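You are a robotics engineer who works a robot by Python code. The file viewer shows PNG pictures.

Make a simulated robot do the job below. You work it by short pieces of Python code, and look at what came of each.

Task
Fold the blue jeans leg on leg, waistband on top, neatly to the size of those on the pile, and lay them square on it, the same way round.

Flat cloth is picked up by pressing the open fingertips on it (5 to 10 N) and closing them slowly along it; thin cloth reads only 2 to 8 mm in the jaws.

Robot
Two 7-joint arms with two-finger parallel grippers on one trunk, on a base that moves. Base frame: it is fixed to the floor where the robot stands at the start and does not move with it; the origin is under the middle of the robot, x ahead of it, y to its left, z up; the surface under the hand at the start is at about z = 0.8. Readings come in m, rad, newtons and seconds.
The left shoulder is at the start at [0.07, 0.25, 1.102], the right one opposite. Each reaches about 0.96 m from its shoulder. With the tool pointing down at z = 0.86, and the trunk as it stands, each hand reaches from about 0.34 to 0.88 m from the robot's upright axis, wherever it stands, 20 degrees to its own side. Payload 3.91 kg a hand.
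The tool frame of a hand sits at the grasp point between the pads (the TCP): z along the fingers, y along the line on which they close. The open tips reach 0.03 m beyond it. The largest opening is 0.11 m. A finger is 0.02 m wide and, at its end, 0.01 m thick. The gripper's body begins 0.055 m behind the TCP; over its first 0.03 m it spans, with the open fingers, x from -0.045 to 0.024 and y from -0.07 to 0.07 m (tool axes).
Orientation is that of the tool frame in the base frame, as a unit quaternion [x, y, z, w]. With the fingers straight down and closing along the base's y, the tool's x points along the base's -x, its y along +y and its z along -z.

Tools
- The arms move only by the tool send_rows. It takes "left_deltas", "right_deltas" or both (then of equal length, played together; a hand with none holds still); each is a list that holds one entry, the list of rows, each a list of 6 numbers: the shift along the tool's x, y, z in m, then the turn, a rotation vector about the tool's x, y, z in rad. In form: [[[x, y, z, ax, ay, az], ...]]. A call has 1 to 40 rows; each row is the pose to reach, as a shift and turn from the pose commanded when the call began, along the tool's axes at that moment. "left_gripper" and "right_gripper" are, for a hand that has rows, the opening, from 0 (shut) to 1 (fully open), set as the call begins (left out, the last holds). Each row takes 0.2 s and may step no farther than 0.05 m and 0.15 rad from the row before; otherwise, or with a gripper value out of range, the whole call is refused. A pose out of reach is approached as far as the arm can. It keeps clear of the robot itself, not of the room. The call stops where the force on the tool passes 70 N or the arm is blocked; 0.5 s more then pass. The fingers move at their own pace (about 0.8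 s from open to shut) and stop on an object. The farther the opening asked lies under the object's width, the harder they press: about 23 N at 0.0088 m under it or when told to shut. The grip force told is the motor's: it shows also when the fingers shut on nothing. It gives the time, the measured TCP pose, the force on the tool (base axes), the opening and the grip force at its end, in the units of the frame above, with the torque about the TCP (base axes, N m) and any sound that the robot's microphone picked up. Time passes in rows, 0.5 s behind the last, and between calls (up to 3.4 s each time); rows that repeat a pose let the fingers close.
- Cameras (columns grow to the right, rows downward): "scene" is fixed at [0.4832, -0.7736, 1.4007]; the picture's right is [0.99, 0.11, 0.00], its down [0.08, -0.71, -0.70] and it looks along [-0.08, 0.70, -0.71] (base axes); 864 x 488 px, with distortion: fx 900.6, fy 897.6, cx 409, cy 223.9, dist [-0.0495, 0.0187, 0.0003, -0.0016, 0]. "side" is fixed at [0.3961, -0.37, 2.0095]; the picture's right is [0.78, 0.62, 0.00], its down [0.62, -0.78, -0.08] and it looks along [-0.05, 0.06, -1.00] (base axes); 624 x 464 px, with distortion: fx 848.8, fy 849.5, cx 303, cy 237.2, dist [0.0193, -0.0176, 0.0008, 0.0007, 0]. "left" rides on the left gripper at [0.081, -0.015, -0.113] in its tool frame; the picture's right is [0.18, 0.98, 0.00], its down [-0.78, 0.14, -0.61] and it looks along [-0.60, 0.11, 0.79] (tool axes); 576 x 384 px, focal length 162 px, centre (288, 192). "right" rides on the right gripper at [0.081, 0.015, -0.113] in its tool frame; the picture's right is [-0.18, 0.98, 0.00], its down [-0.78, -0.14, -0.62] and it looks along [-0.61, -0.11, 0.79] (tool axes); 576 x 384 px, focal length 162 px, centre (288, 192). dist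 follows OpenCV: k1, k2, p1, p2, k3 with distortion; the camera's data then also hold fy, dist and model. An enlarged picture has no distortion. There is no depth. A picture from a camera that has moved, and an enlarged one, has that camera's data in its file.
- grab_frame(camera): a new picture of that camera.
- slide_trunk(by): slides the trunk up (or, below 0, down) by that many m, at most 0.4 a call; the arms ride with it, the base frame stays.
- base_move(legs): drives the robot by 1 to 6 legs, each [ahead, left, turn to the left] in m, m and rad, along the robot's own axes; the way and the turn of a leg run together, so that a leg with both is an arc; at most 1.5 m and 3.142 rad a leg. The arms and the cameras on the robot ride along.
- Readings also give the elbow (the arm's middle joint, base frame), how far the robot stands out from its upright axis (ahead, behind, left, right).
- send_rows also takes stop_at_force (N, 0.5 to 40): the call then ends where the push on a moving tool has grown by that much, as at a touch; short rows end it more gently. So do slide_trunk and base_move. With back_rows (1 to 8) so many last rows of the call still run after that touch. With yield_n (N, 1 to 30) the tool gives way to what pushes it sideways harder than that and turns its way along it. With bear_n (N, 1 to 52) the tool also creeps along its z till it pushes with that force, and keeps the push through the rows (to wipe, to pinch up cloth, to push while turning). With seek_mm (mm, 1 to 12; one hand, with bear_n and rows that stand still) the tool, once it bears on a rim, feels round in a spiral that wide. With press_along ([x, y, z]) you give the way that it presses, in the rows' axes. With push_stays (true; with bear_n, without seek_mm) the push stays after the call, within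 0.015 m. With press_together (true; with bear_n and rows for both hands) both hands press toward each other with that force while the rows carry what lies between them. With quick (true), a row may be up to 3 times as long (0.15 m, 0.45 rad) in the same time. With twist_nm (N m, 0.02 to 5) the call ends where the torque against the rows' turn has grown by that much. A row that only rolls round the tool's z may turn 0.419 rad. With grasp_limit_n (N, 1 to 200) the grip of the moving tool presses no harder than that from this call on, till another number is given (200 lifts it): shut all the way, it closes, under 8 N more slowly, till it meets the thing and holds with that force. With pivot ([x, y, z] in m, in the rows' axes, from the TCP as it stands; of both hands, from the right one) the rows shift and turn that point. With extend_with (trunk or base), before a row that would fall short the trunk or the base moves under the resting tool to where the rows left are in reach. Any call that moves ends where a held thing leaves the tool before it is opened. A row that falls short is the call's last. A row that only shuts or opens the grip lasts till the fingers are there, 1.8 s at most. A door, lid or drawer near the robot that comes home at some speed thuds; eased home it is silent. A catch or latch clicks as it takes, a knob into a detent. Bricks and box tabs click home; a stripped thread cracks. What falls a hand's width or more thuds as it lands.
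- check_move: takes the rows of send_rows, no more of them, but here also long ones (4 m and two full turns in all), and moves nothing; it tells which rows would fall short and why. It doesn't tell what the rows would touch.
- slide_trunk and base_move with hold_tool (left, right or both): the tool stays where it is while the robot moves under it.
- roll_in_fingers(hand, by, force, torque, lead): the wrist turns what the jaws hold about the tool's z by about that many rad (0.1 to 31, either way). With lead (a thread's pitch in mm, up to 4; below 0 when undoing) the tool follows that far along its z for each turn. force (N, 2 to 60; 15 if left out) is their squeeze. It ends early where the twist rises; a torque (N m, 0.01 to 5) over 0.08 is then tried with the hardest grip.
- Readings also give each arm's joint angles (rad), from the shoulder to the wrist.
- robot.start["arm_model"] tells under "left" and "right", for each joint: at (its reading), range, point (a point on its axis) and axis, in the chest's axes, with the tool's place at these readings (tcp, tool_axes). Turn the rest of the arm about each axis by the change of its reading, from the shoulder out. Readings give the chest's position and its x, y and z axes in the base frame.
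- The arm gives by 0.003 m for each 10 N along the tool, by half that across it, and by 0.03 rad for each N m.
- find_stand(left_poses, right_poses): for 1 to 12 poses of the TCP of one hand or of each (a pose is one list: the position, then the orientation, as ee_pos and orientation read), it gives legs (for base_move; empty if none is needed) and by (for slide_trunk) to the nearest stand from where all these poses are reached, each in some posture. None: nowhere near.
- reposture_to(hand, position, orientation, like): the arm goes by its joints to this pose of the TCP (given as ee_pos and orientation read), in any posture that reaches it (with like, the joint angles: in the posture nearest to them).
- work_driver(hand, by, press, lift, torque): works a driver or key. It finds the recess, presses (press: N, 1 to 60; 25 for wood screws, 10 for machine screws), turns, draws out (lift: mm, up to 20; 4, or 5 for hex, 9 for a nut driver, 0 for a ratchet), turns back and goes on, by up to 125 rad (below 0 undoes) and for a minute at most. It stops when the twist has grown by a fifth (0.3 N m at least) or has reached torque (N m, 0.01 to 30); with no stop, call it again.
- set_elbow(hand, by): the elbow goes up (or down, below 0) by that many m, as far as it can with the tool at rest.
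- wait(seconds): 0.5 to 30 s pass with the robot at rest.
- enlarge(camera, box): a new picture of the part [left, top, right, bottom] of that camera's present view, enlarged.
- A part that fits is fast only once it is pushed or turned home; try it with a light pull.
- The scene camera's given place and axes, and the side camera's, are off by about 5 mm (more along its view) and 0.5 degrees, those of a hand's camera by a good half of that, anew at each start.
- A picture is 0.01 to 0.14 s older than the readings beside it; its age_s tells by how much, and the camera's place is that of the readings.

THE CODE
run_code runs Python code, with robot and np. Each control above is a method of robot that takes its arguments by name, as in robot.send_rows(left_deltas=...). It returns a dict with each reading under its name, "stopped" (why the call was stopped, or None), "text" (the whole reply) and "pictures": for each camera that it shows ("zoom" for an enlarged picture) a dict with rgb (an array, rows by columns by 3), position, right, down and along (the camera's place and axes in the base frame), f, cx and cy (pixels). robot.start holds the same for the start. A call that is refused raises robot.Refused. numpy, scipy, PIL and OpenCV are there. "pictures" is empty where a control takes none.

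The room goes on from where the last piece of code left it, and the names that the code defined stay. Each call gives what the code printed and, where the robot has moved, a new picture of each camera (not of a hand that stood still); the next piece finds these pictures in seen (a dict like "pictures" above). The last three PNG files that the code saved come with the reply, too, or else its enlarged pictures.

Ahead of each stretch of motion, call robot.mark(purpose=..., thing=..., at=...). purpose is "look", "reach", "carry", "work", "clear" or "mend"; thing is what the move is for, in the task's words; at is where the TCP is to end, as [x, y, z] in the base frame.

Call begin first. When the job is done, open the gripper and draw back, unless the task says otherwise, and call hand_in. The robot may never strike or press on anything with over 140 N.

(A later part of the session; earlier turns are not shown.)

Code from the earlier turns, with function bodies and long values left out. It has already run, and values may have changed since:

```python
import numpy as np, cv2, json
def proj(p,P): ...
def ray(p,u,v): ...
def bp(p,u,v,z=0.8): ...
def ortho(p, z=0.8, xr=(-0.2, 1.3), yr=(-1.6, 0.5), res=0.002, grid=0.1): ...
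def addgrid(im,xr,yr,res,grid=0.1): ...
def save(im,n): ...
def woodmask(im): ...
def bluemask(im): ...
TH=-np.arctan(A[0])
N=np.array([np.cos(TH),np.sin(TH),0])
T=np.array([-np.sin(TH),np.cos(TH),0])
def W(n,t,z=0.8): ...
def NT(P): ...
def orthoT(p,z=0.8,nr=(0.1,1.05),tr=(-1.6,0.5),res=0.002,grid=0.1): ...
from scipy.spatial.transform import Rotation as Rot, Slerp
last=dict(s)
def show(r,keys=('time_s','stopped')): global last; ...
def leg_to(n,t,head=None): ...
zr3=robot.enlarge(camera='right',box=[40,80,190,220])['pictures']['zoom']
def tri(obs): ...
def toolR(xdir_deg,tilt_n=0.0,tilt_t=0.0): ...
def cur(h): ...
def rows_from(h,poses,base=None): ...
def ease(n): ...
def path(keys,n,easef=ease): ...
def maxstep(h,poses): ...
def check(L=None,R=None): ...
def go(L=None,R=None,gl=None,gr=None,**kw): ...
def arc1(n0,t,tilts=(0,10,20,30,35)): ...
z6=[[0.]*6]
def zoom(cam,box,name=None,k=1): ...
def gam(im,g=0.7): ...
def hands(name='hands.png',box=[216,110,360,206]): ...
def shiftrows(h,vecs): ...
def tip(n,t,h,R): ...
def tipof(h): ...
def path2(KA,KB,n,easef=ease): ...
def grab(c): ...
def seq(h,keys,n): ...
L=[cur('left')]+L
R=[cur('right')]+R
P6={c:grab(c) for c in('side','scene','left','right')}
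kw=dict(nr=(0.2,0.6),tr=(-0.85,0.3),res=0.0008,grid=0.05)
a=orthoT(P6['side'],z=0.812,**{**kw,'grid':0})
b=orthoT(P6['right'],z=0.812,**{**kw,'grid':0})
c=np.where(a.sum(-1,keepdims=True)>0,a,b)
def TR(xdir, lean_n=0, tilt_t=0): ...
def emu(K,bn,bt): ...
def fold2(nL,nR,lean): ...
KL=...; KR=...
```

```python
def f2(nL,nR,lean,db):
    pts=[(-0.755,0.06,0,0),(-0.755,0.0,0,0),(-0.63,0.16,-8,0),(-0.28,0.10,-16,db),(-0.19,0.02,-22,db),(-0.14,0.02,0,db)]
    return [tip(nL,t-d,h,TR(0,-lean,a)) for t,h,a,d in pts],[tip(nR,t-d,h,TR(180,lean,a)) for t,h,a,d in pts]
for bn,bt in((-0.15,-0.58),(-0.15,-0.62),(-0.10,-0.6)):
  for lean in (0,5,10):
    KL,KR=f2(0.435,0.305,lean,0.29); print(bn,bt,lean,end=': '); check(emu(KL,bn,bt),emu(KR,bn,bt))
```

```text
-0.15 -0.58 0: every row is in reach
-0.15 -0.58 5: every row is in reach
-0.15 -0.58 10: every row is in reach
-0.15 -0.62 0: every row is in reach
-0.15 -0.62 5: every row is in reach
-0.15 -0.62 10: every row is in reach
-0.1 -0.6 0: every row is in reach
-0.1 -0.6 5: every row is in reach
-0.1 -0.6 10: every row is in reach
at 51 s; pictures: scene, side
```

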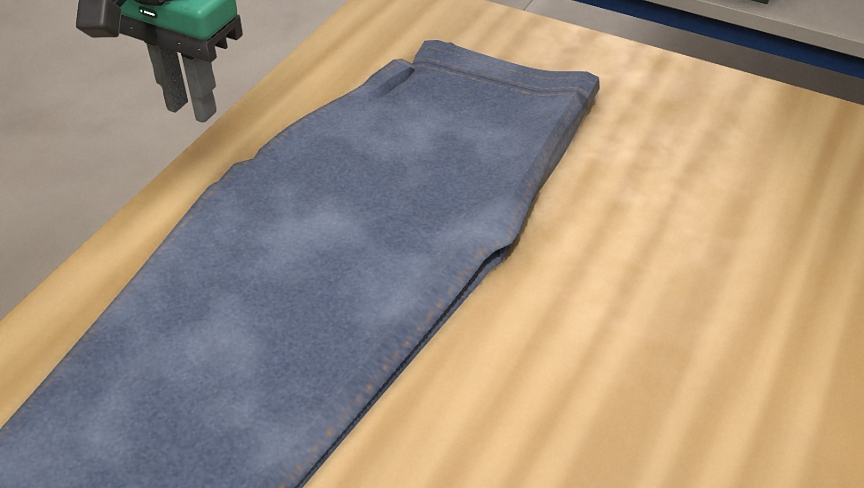

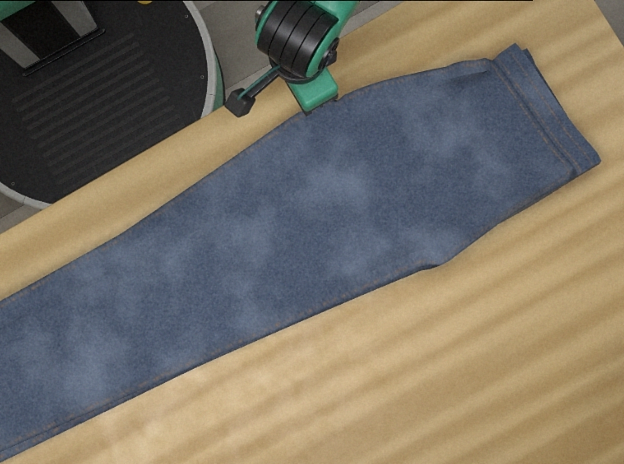

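```python
robot.mark(purpose='reach',thing='blue jeans, both hems',at=[float(v) for v in W(0.305,-0.755,0.88)])
r=robot.base_move(legs=[leg_to(-0.15,-0.60)],hold_tool='right'); show(r)
RL,RR=TR(0,-5,0),TR(180,5,0)
KL=[cur('left'),tip(0.42,-0.52,0.11,TR(-35,-3,0)),tip(0.433,-0.752,0.06,RL)]
KR=[cur('right'),tip(0.28,-0.74,0.085,TR(-145,3,0)),tip(0.307,-0.752,0.06,RR)]
L,R=path2(KL,KR,21); print(maxstep('left',L),maxstep('right',R))
c=check(L,R)
if 'every row' in c['text']:
    r=go(L,R,gl=0.41,gr=0.41); print(tipof('left'),tipof('right'))
```

```text
t 56.7 stopped: None
  left NTZ [ 0.2424 -0.2925  0.9232] F [-0.4  0.3 -0.1] w 0.0221 g 0.2 q [1.501, 1.285, -1.452, 2.379, -1.557, 1.621, -0.473] elb [0.05 0.02 1.1 ]
  right NTZ [ 0.2566 -0.7307  0.9232] F [0.1 0.  0. ] w 0.0218 g 0.0 q [1.299, 0.679, -1.239, 2.29, 1.508, -1.824, -0.01] elb [ 0.23 -1.09  1.02]
  base NT [-0.1515 -0.6024] rel heading 0.0026 chest z 1.1024
(np.float64(0.0398), 0.138) (np.float64(0.006), 0.14)
every row is in reach
t 61.6 stopped: None
  left NTZ [ 0.4349 -0.754   0.8924] F [0.3 0.1 0.1] w 0.0451 g 0.1 q [1.508, -0.086, -1.529, 1.176, -1.571, 1.62, 1.262] elb [ 0.31 -0.41  1.08]
  right NTZ [ 0.3047 -0.7533  0.8926] F [0.1 0.3 0. ] w 0.0448 g 0.0 q [1.258, 0.74, -1.278, 2.218, 1.344, -1.758, 1.41] elb [ 0.21 -1.11  1.01]
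  base NT [-0.1516 -0.6023] rel heading 0.0026 chest z 1.1028
[ 0.43239112 -0.75376483  0.05950816] [ 0.30725999 -0.75333069  0.05970962]
at 62 s; pictures: scene, right, left, side
```

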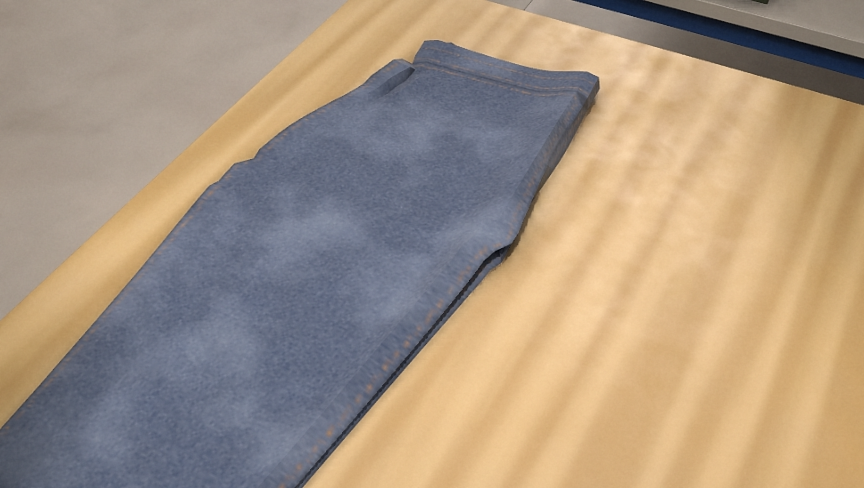

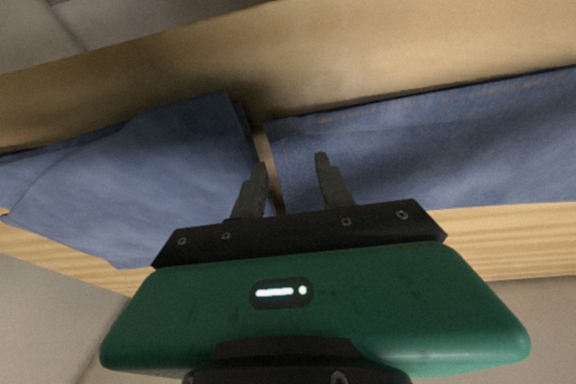

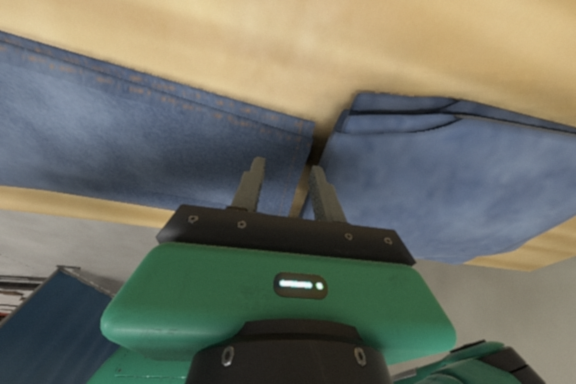

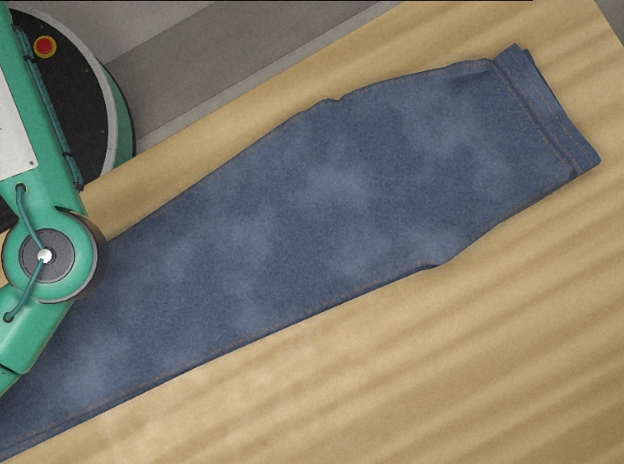

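```python
P7={c:grab(c) for c in('left','right')}
zl=zoom('left',[230,80,410,200]); zr=zoom('right',[198,80,378,200])
a=orthoT(zl,z=0.81,nr=(0.34,0.54),tr=(-0.86,-0.68),res=0.0003,grid=0.02)
b=orthoT(zr,z=0.81,nr=(0.22,0.42),tr=(-0.86,-0.68),res=0.0003,grid=0.02)
save(gam(np.hstack([a,b[:a.shape[0]]])),'o.png')
zp=zoom('right',[0,130,210,270],'z1.png',2); zq=zoom('left',[320,70,576,240],'z2.png',2)
```

```text
at 62 s; pictures: o.png, z1.png, z2.png
```

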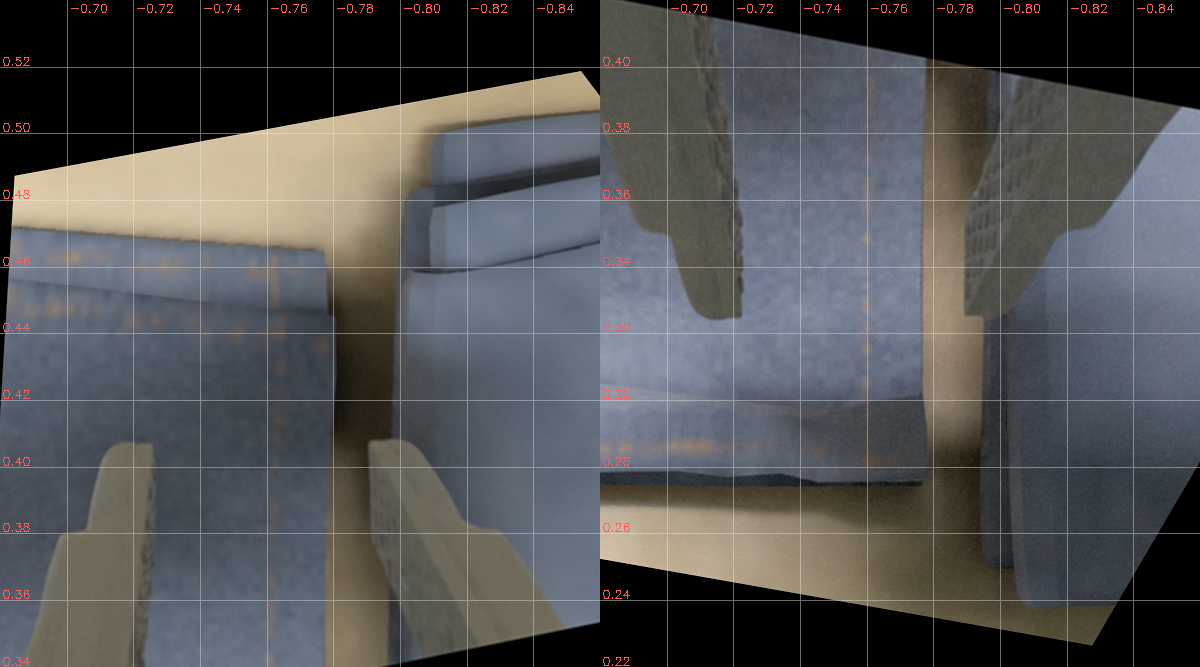

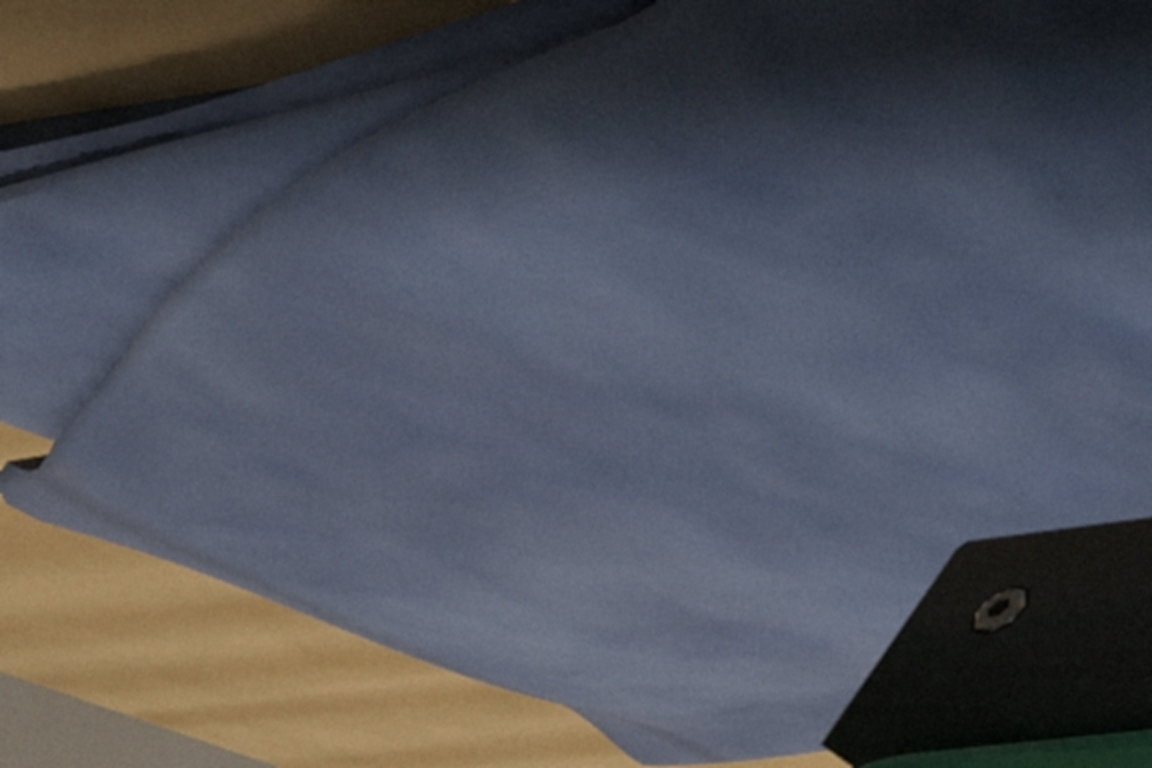

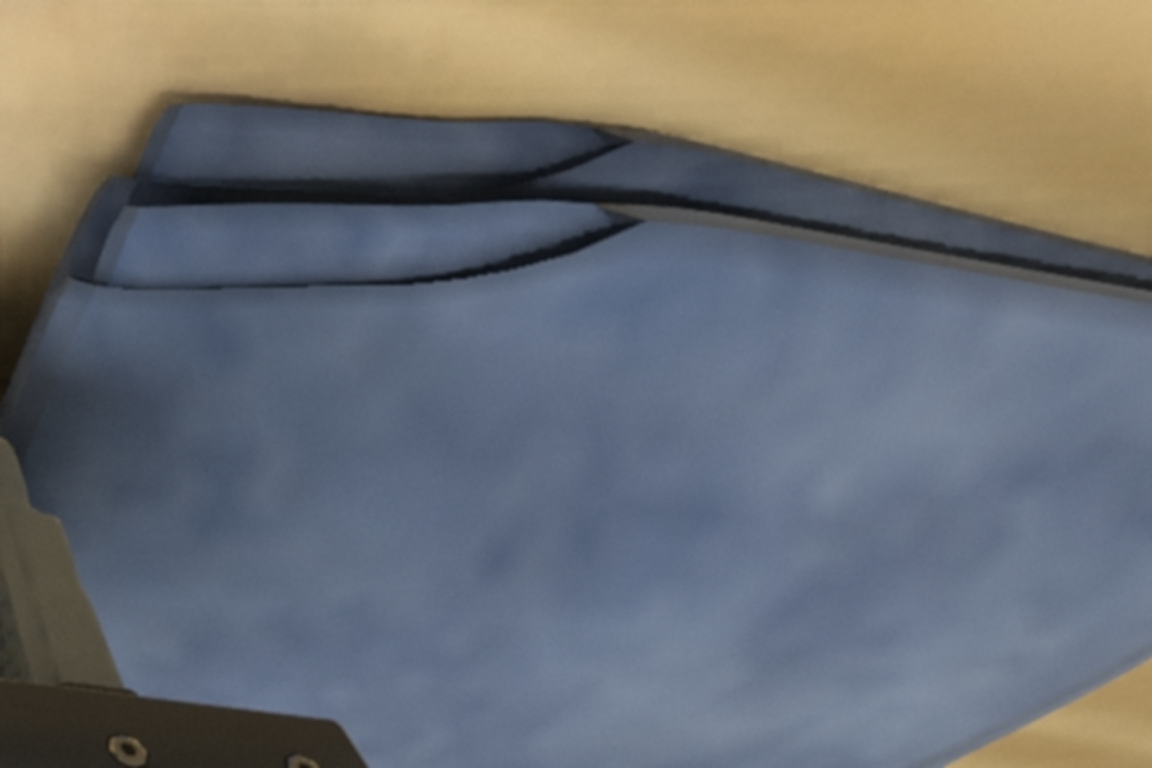

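```python
print('wb far',tri([(zr3,717/2,737/2),(zp,645/2,765/2)]))
print('wb near',tri([(zr3,322/2,383/2),(zp,3/2,490/2)]))
print('wb seam near',tri([(zr3,368/2,355/2),(zp,45/2,468/2)]))
L=seq('left',[tip(0.425,-0.7465,0.012,RL)],5); R=seq('right',[tip(0.310,-0.7465,0.014,RR)],5)
robot.mark(purpose='reach',thing='blue jeans, both hems',at=[float(v) for v in W(0.308,-0.7465,0.837)])
r=go(L,R)
r=robot.send_rows(left_deltas=[z6*6],right_deltas=[z6*6],bear_n=9); show(r); print(tipof('left'),tipof('right'))
hands();
```

```text
wb far (array([ 0.5172, -1.1735,  0.8438]), array([0.0022, 0.0022]))
wb near (array([ 0.3249, -1.1657,  0.852 ]), array([0.0006, 0.0006]))
wb seam near (array([ 0.3184, -1.1357,  0.8548]), array([0., 0.]))
t 63.7 stopped: None
  left NTZ [ 0.4277 -0.746   0.8454] F [-0.2 -0.3 -0.1] w 0.0451 g 0.3 q [1.443, -0.058, -1.567, 1.216, -1.609, 1.557, 1.271] elb [ 0.31 -0.4   1.05]
  right NTZ [ 0.3076 -0.7457  0.8473] F [0.1 0.  0.4] w 0.0448 g 0.0 q [1.185, 0.726, -1.332, 2.194, 1.227, -1.698, 1.407] elb [ 0.21 -1.1   0.99]
  base NT [-0.1516 -0.6023] rel heading 0.0026 chest z 1.1028
t 65.3 stopped: None
  left NTZ [ 0.4269 -0.7463  0.8371] F [0.7 1.9 8.9] w 0.0451 g 0.0 q [1.431, -0.058, -1.576, 1.211, -1.62, 1.541, 1.269] elb [ 0.31 -0.4   1.05]
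  right NTZ [ 0.3078 -0.7458  0.8358] F [-1.2 -0.7  9.9] w 0.045 g 0.0 q [1.166, 0.724, -1.346, 2.182, 1.199, -1.686, 1.398] elb [ 0.21 -1.1   0.98]
  base NT [-0.1516 -0.6023] rel heading 0.0026 chest z 1.1032
[ 0.42437001 -0.74655663  0.00421194] [ 0.31061167 -0.7458383   0.00293177]
at 65 s; pictures: scene, right, left, side, hands.png
```

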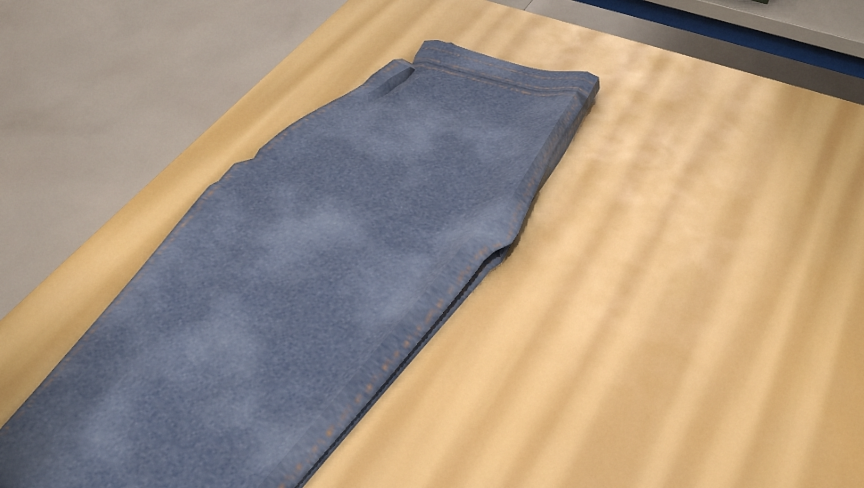

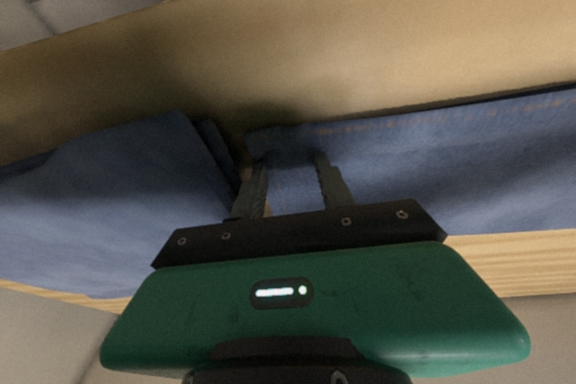

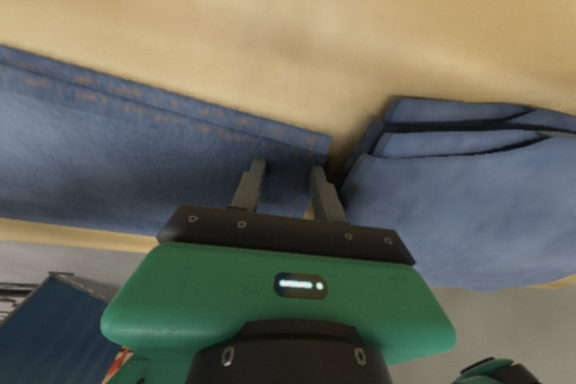

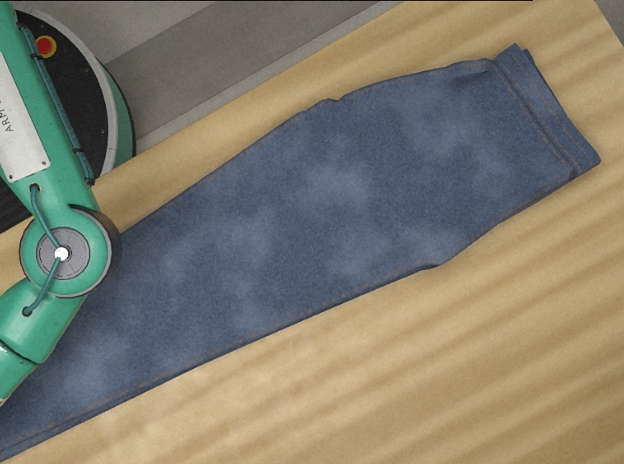

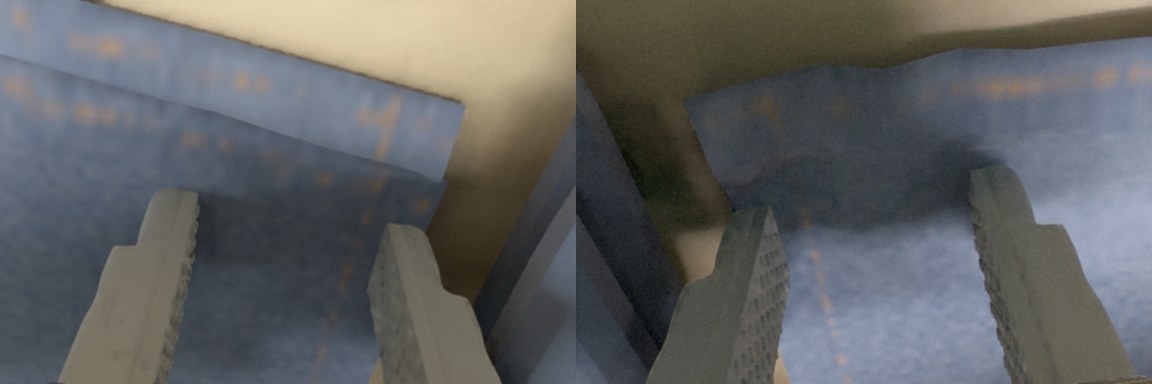

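```python
robot.mark(purpose='work',thing='blue jeans: pinch up both hems',at=[float(v) for v in W(0.308,-0.729,0.837)])
u=np.clip(np.arange(1,12)/9,0,1)
r=robot.send_rows(left_deltas=[shiftrows('left',[T*0.017*x for x in u])],right_deltas=[shiftrows('right',[T*0.017*x for x in u])],left_gripper=0,right_gripper=0,bear_n=9,grasp_limit_n=7.5); show(r)
hands();
```

```text
t 68.5 stopped: None
  left NTZ [ 0.4267 -0.7303  0.8379] F [-0.4 -1.1 10.2] w 0.0169 g 6.0 q [1.433, -0.017, -1.576, 1.257, -1.616, 1.545, 1.269] elb [ 0.31 -0.38  1.05]
  right NTZ [ 0.3089 -0.7281  0.8354] F [0.3 0.7 8.4] w 0.0136 g 5.5 q [1.168, 0.674, -1.349, 2.162, 1.196, -1.702, 1.428] elb [ 0.22 -1.09  0.98]
  base NT [-0.1516 -0.6023] rel heading 0.0026 chest z 1.103
at 68 s; pictures: scene, right, left, side, hands.png
```

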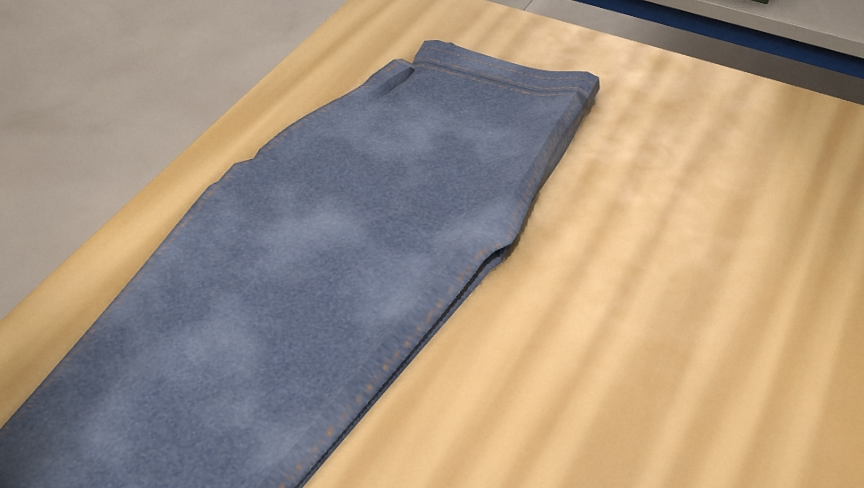

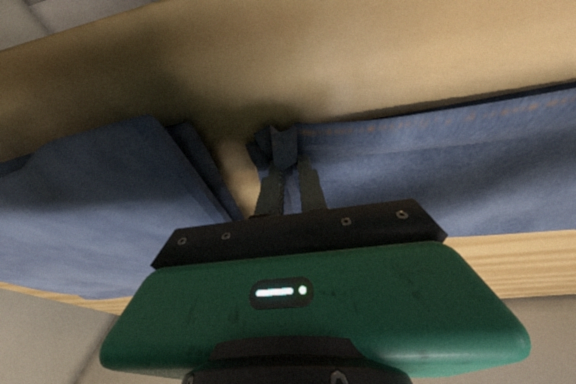

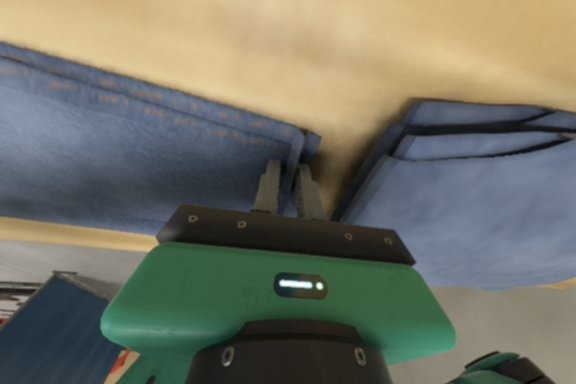

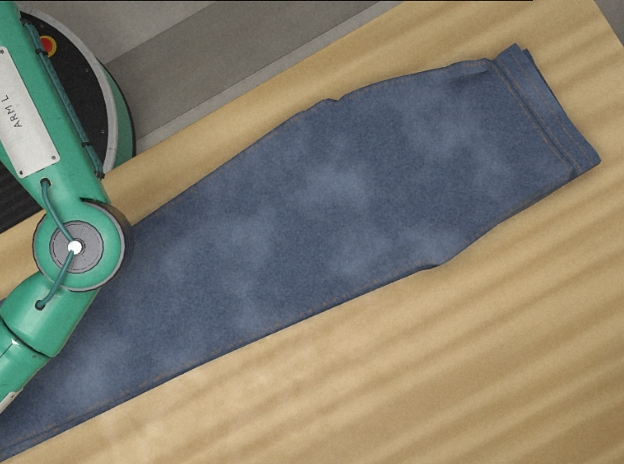

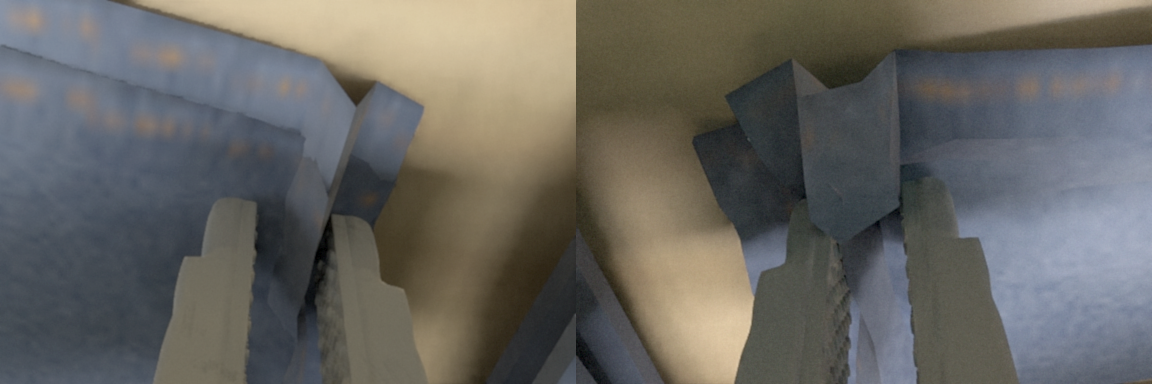

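```python
sh=[T*d for d in (0.001,0.002,0.002,0.002)]
r=robot.send_rows(left_deltas=[shiftrows('left',sh)],right_deltas=[shiftrows('right',sh)],left_gripper=0,right_gripper=0,bear_n=8,grasp_limit_n=200); show(r)
hands('h1.png')
```

```text
t 69.5 stopped: None
  left NTZ [ 0.4259 -0.7287  0.839 ] F [-0.9 -2.7  8.3] w 0.0112 g 22.7 q [1.435, -0.009, -1.574, 1.271, -1.62, 1.541, 1.276] elb [ 0.31 -0.38  1.05]
  right NTZ [ 0.3091 -0.7275  0.836 ] F [ 0.  -1.4  7. ] w 0.0068 g 8.7 q [1.168, 0.67, -1.349, 2.164, 1.189, -1.702, 1.431] elb [ 0.22 -1.09  0.98]
  base NT [-0.1515 -0.6024] rel heading 0.0026 chest z 1.1026
at 70 s; pictures: scene, right, left, side, h1.png
```

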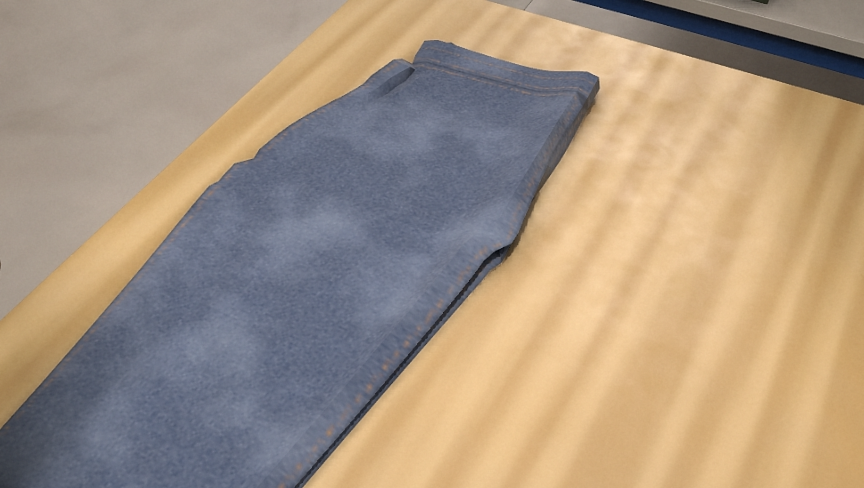

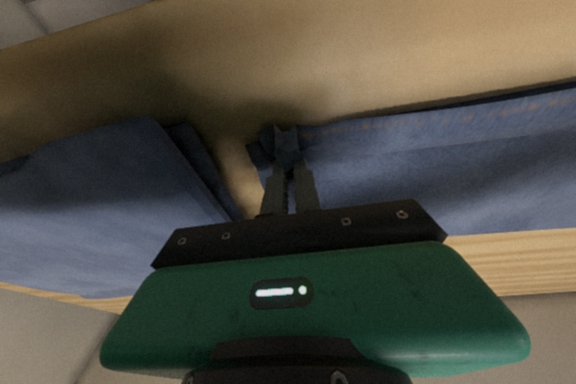

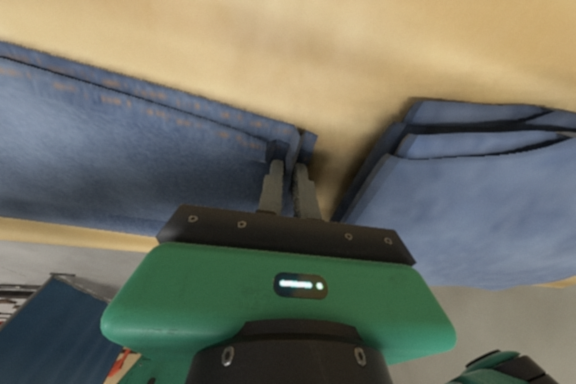

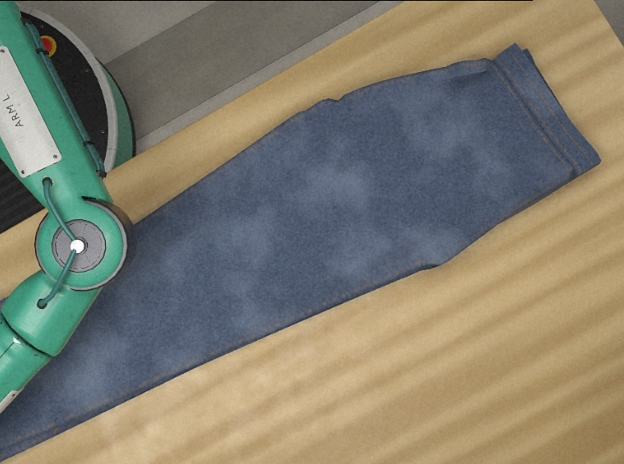

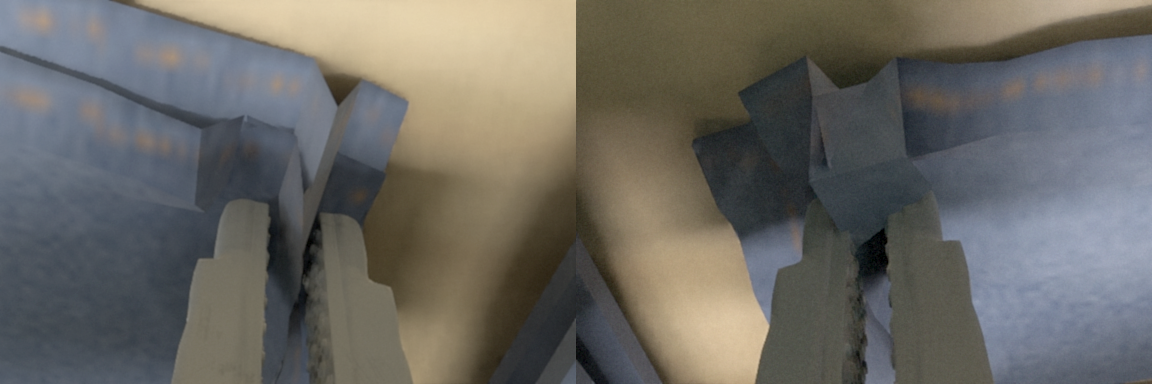

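```python
nL,nR=0.425,0.309
KL=[cur('left'),tip(nL,-0.712,0.045,TR(0,-5,-2)),tip(nL,-0.62,0.15,TR(0,-5,-8))]
KR=[cur('right'),tip(nR,-0.712,0.045,TR(180,5,-2)),tip(nR,-0.62,0.15,TR(180,5,-8))]
L,R=path2(KL,KR,11); L=[cur('left')]+L; R=[cur('right')]+R
robot.mark(purpose='work',thing='blue jeans: fold the hems in by a third',at=[float(v) for v in W(0.31,-0.19,0.85)])
r=go(L,R,gl=0,gr=0); print(tipof('left'),tipof('right'))
hands(box=[180,60,420,220]);
```

```text
t 72.3 stopped: None
  left NTZ [ 0.4284 -0.6137  0.9786] F [-3.1 -0.  -0.1] w 0.008 g 21.6 q [1.567, 0.309, -1.396, 1.555, -1.447, 1.649, 1.253] elb [ 0.31 -0.25  1.1 ]
  right NTZ [ 0.3077 -0.6146  0.9802] F [ 3.3  0.3 -0.4] w 0.006 g 7.1 q [1.702, 0.318, -1.522, 1.976, 1.644, -1.745, 1.651] elb [ 0.3  -0.96  1.15]
  base NT [-0.1516 -0.6023] rel heading 0.0026 chest z 1.1028
[ 0.42543368 -0.61759075  0.1460044 ] [ 0.31018801 -0.61854292  0.14756659]
at 73 s; pictures: scene, right, left, side, hands.png
```

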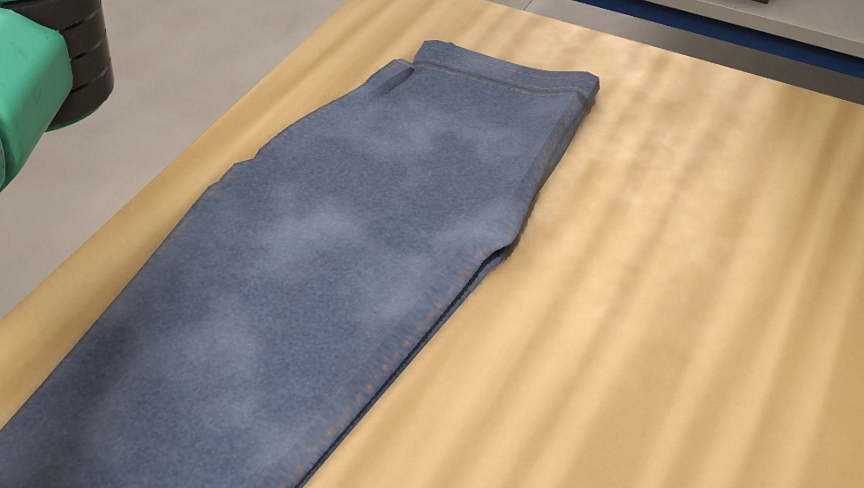

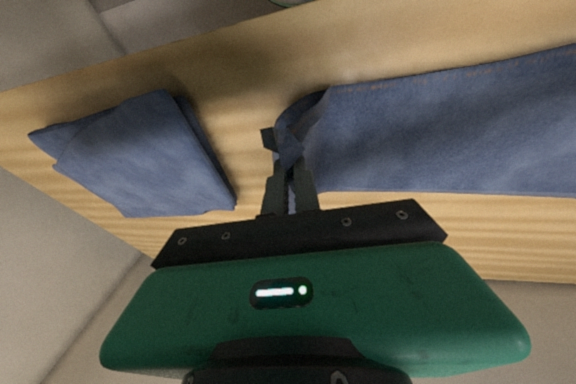

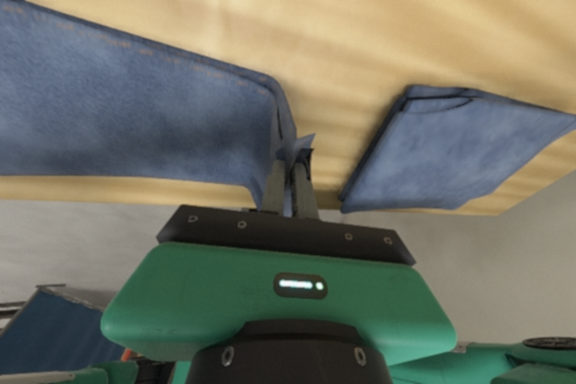

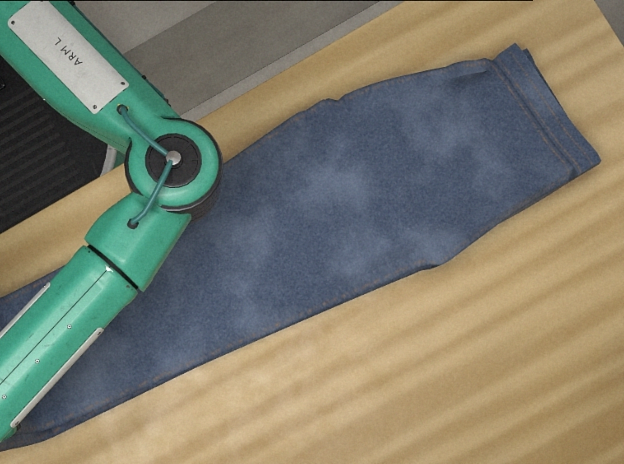

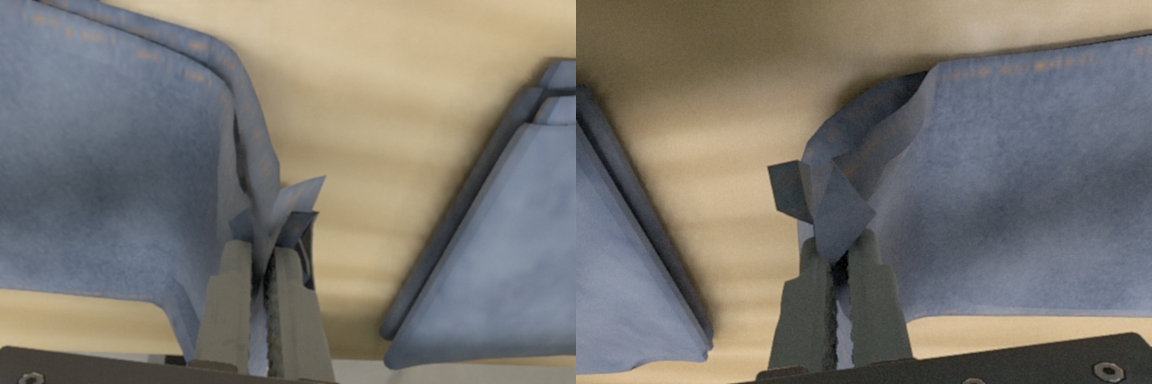

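```python
r=robot.base_move(legs=[leg_to(-0.1516,-0.355,TH+0.0026)]); show(r); print(tipof('left'),tipof('right'))
KL=[cur('left'),tip(nL,-0.31,0.092,TR(0,-5,-14)),tip(nL,-0.255,0.04,TR(0,-5,-20))]
KR=[cur('right'),tip(nR,-0.31,0.092,TR(180,5,-14)),tip(nR,-0.255,0.04,TR(180,5,-20))]
L,R=path2(KL,KR,10)
c=check(L,R)
if 'every row' in c['text']:
    r=go(L,R,gl=0,gr=0,grasp_limit_n=200); print(tipof('left'),tipof('right'))
hands(box=[120,40,456,264]);
```

```text
t 74.7 stopped: None
  left NTZ [ 0.4294 -0.3727  0.9788] F [-3.2  0.  -0.5] w 0.0079 g 21.5 q [1.567, 0.309, -1.396, 1.553, -1.447, 1.649, 1.253] elb [ 0.31 -0.01  1.11]
  right NTZ [ 0.3087 -0.3733  0.98  ] F [ 3.1  0.5 -0.6] w 0.006 g 7.4 q [1.702, 0.318, -1.522, 1.976, 1.644, -1.745, 1.651] elb [ 0.3  -0.72  1.15]
  base NT [-0.1484 -0.3624] rel heading -0.0024 chest z 1.1028
[ 0.42649387 -0.37660399  0.14620425] [ 0.31114103 -0.37728585  0.14736718]
every row is in reach
t 77.4 stopped: None
  left NTZ [ 0.4268 -0.2443  0.8702] F [-2.1 -0.6 -0.1] w 0.0076 g 20.7 q [1.319, 0.686, -1.367, 1.742, -1.497, 1.393, 0.997] elb [0.23 0.12 1.03]
  right NTZ [ 0.3066 -0.2446  0.8707] F [2.1 0.4 0. ] w 0.006 g 7.4 q [1.637, -0.126, -1.768, 1.592, 1.583, -1.721, 1.691] elb [ 0.31 -0.54  1.13]
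  base NT [-0.1483 -0.3625] rel heading -0.0024 chest z 1.103
[ 0.42412354 -0.25456865  0.03913257] [ 0.30927563 -0.25473742  0.03960897]
at 78 s; pictures: scene, right, left, side, hands.png
```

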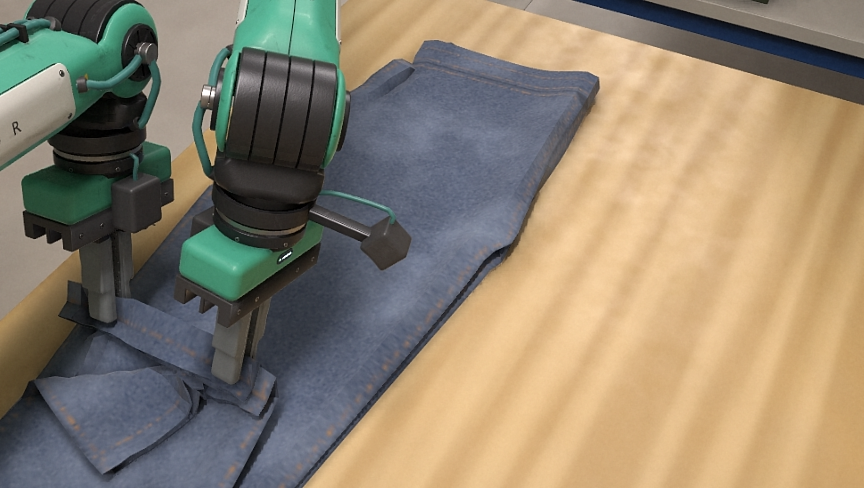

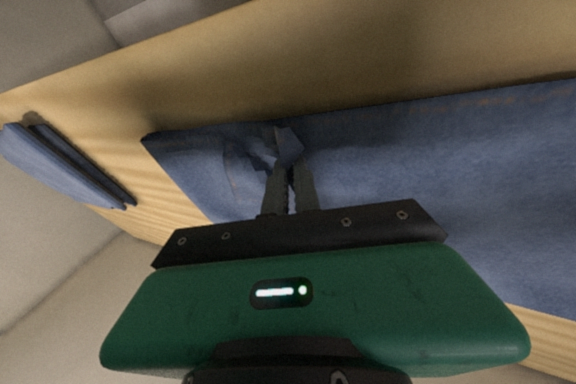

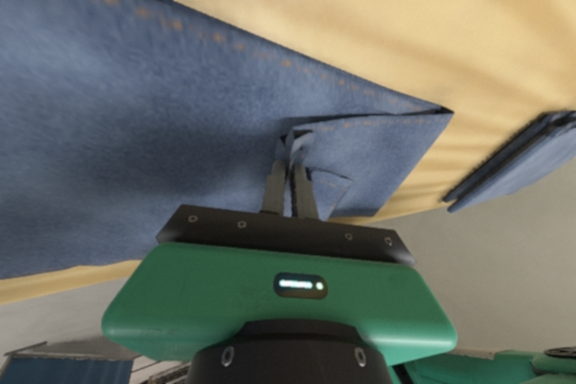

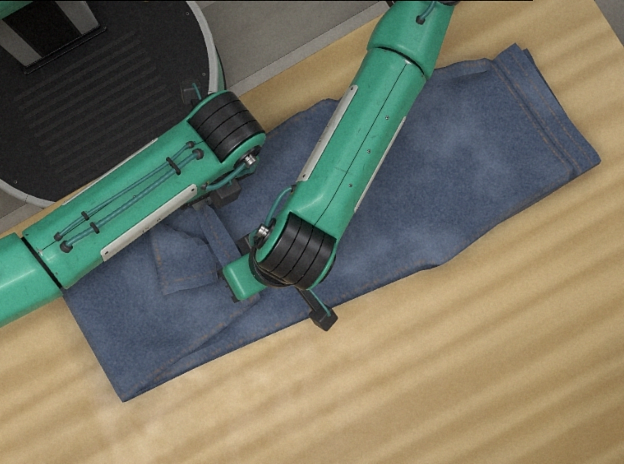

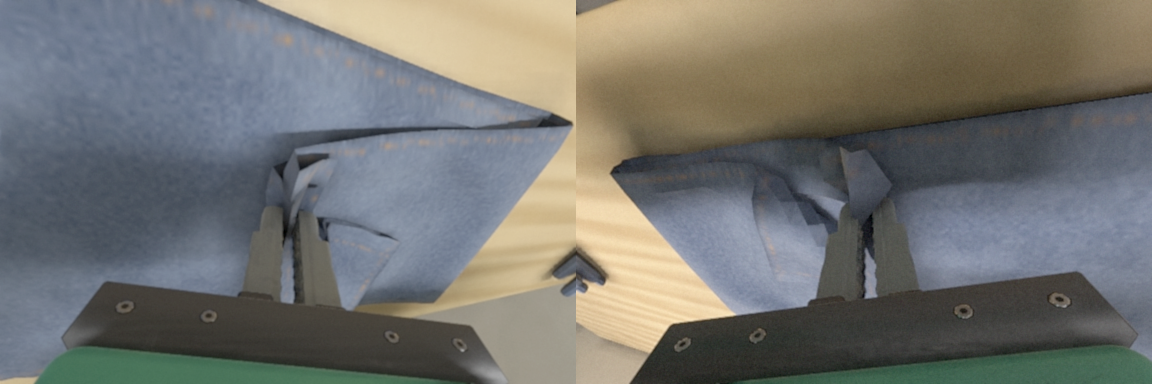

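```python
P8={c:grab(c) for c in('side','scene','left','right')}
z=zoom('scene',[0,250,330,488]); save(gam(z['rgb']),'z1.png')
z=zoom('side',[40,170,300,420]); 
kw=dict(nr=(0.22,0.56),tr=(-0.55,-0.15),res=0.0006,grid=0.05)
save(gam(np.hstack([orthoT(z,z=0.82,**kw),orthoT(P8['scene'],z=0.82,**kw)])),'o.png')
z=zoom('right',[130,90,330,230]); save(gam(cv2.resize(z['rgb'],None,fx=2,fy=2,interpolation=cv2.INTER_CUBIC),0.55),'z2.png')
```

```text
at 78 s; pictures: z1.png, o.png, z2.png
```

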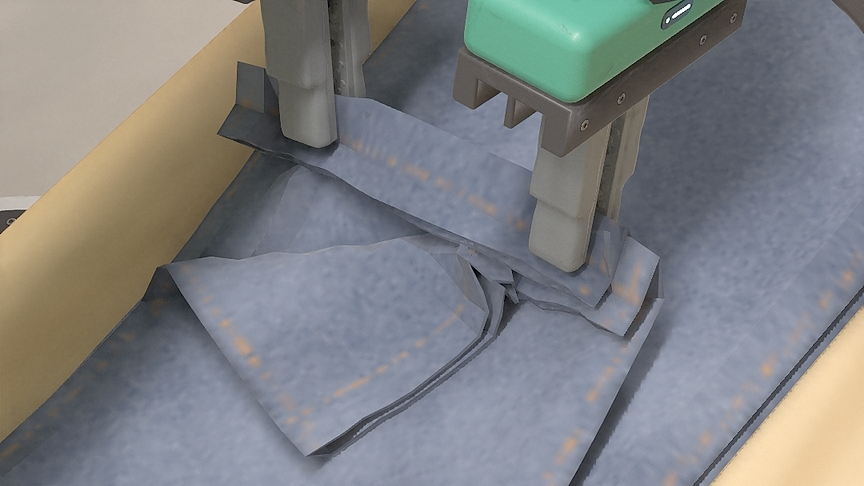

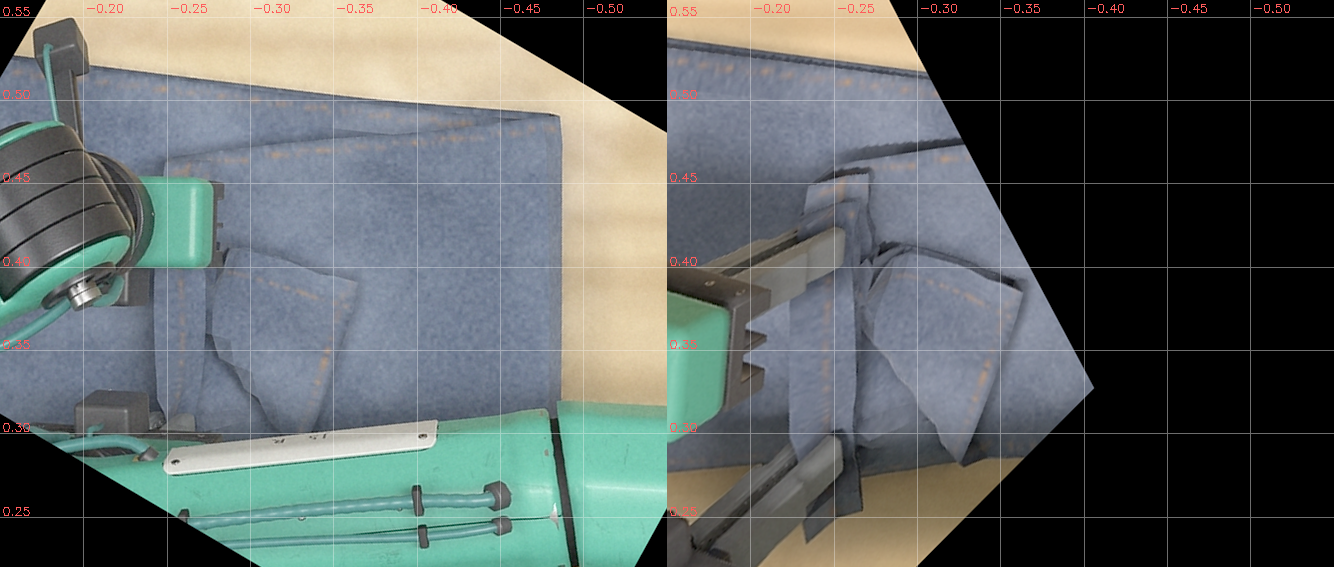

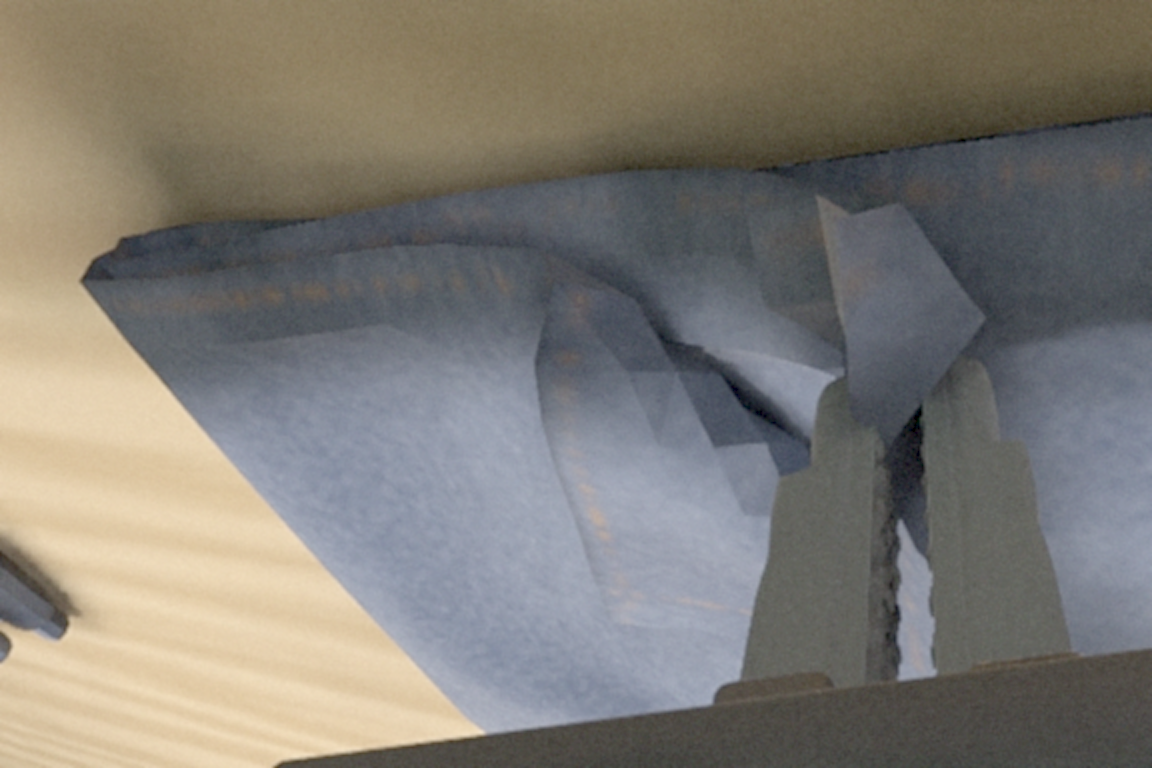

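```python
KL=[cur('left'),tip(nL,-0.240,0.024,TR(0,-5,-16))]
KR=[cur('right'),tip(nR,-0.240,0.020,TR(180,5,-16))]
L,R=path2(KL,KR,4); r=go(L,R)
robot.mark(purpose='clear',thing='blue jeans, hems',at=[float(v) for v in W(0.31,-0.245,0.86)])
KL=[cur('left'),tip(nL,-0.244,0.030,TR(0,-5,3))]
KR=[cur('right'),tip(nR,-0.244,0.026,TR(180,5,3))]
L,R=path2(KL,KR,5); r=go(L,R,gl=0.55,gr=0.55); print(tipof('left'),tipof('right'))
hands(box=[198,90,378,210]);
z=zoom('scene',[0,250,330,488]); save(gam(z['rgb']),'z1.png')
```

```text
t 78.8 stopped: None
  left NTZ [ 0.4272 -0.2326  0.8576] F [-3.4 -2.   1.2] w 0.0077 g 21.1 q [1.323, 0.689, -1.396, 1.74, -1.536, 1.419, 1.014] elb [0.23 0.13 1.03]
  right NTZ [ 0.3069 -0.2324  0.8517] F [3.  0.4 0.8] w 0.006 g 7.3 q [1.597, -0.127, -1.772, 1.581, 1.539, -1.658, 1.693] elb [ 0.31 -0.54  1.11]
  base NT [-0.1483 -0.3625] rel heading -0.0024 chest z 1.103
t 81.0 stopped: None
  left NTZ [ 0.4284 -0.2464  0.8615] F [ 0.2  0.4 -0.2] w 0.0608 g 0.1 q [1.442, 0.529, -1.517, 1.689, -1.635, 1.662, 1.161] elb [0.27 0.07 1.06]
  right NTZ [ 0.305  -0.2468  0.8583] F [ 0.2  0.2 -0.1] w 0.0601 g 0.1 q [1.566, 0.075, -1.695, 1.796, 1.442, -1.412, 1.738] elb [ 0.32 -0.62  1.1 ]
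  base NT [-0.1483 -0.3625] rel heading -0.0024 chest z 1.0992
[ 0.42590807 -0.24461444  0.02865569] [ 0.3074832  -0.24522481  0.02544631]
at 81 s; pictures: scene, right, left, side, hands.png, z1.png
```

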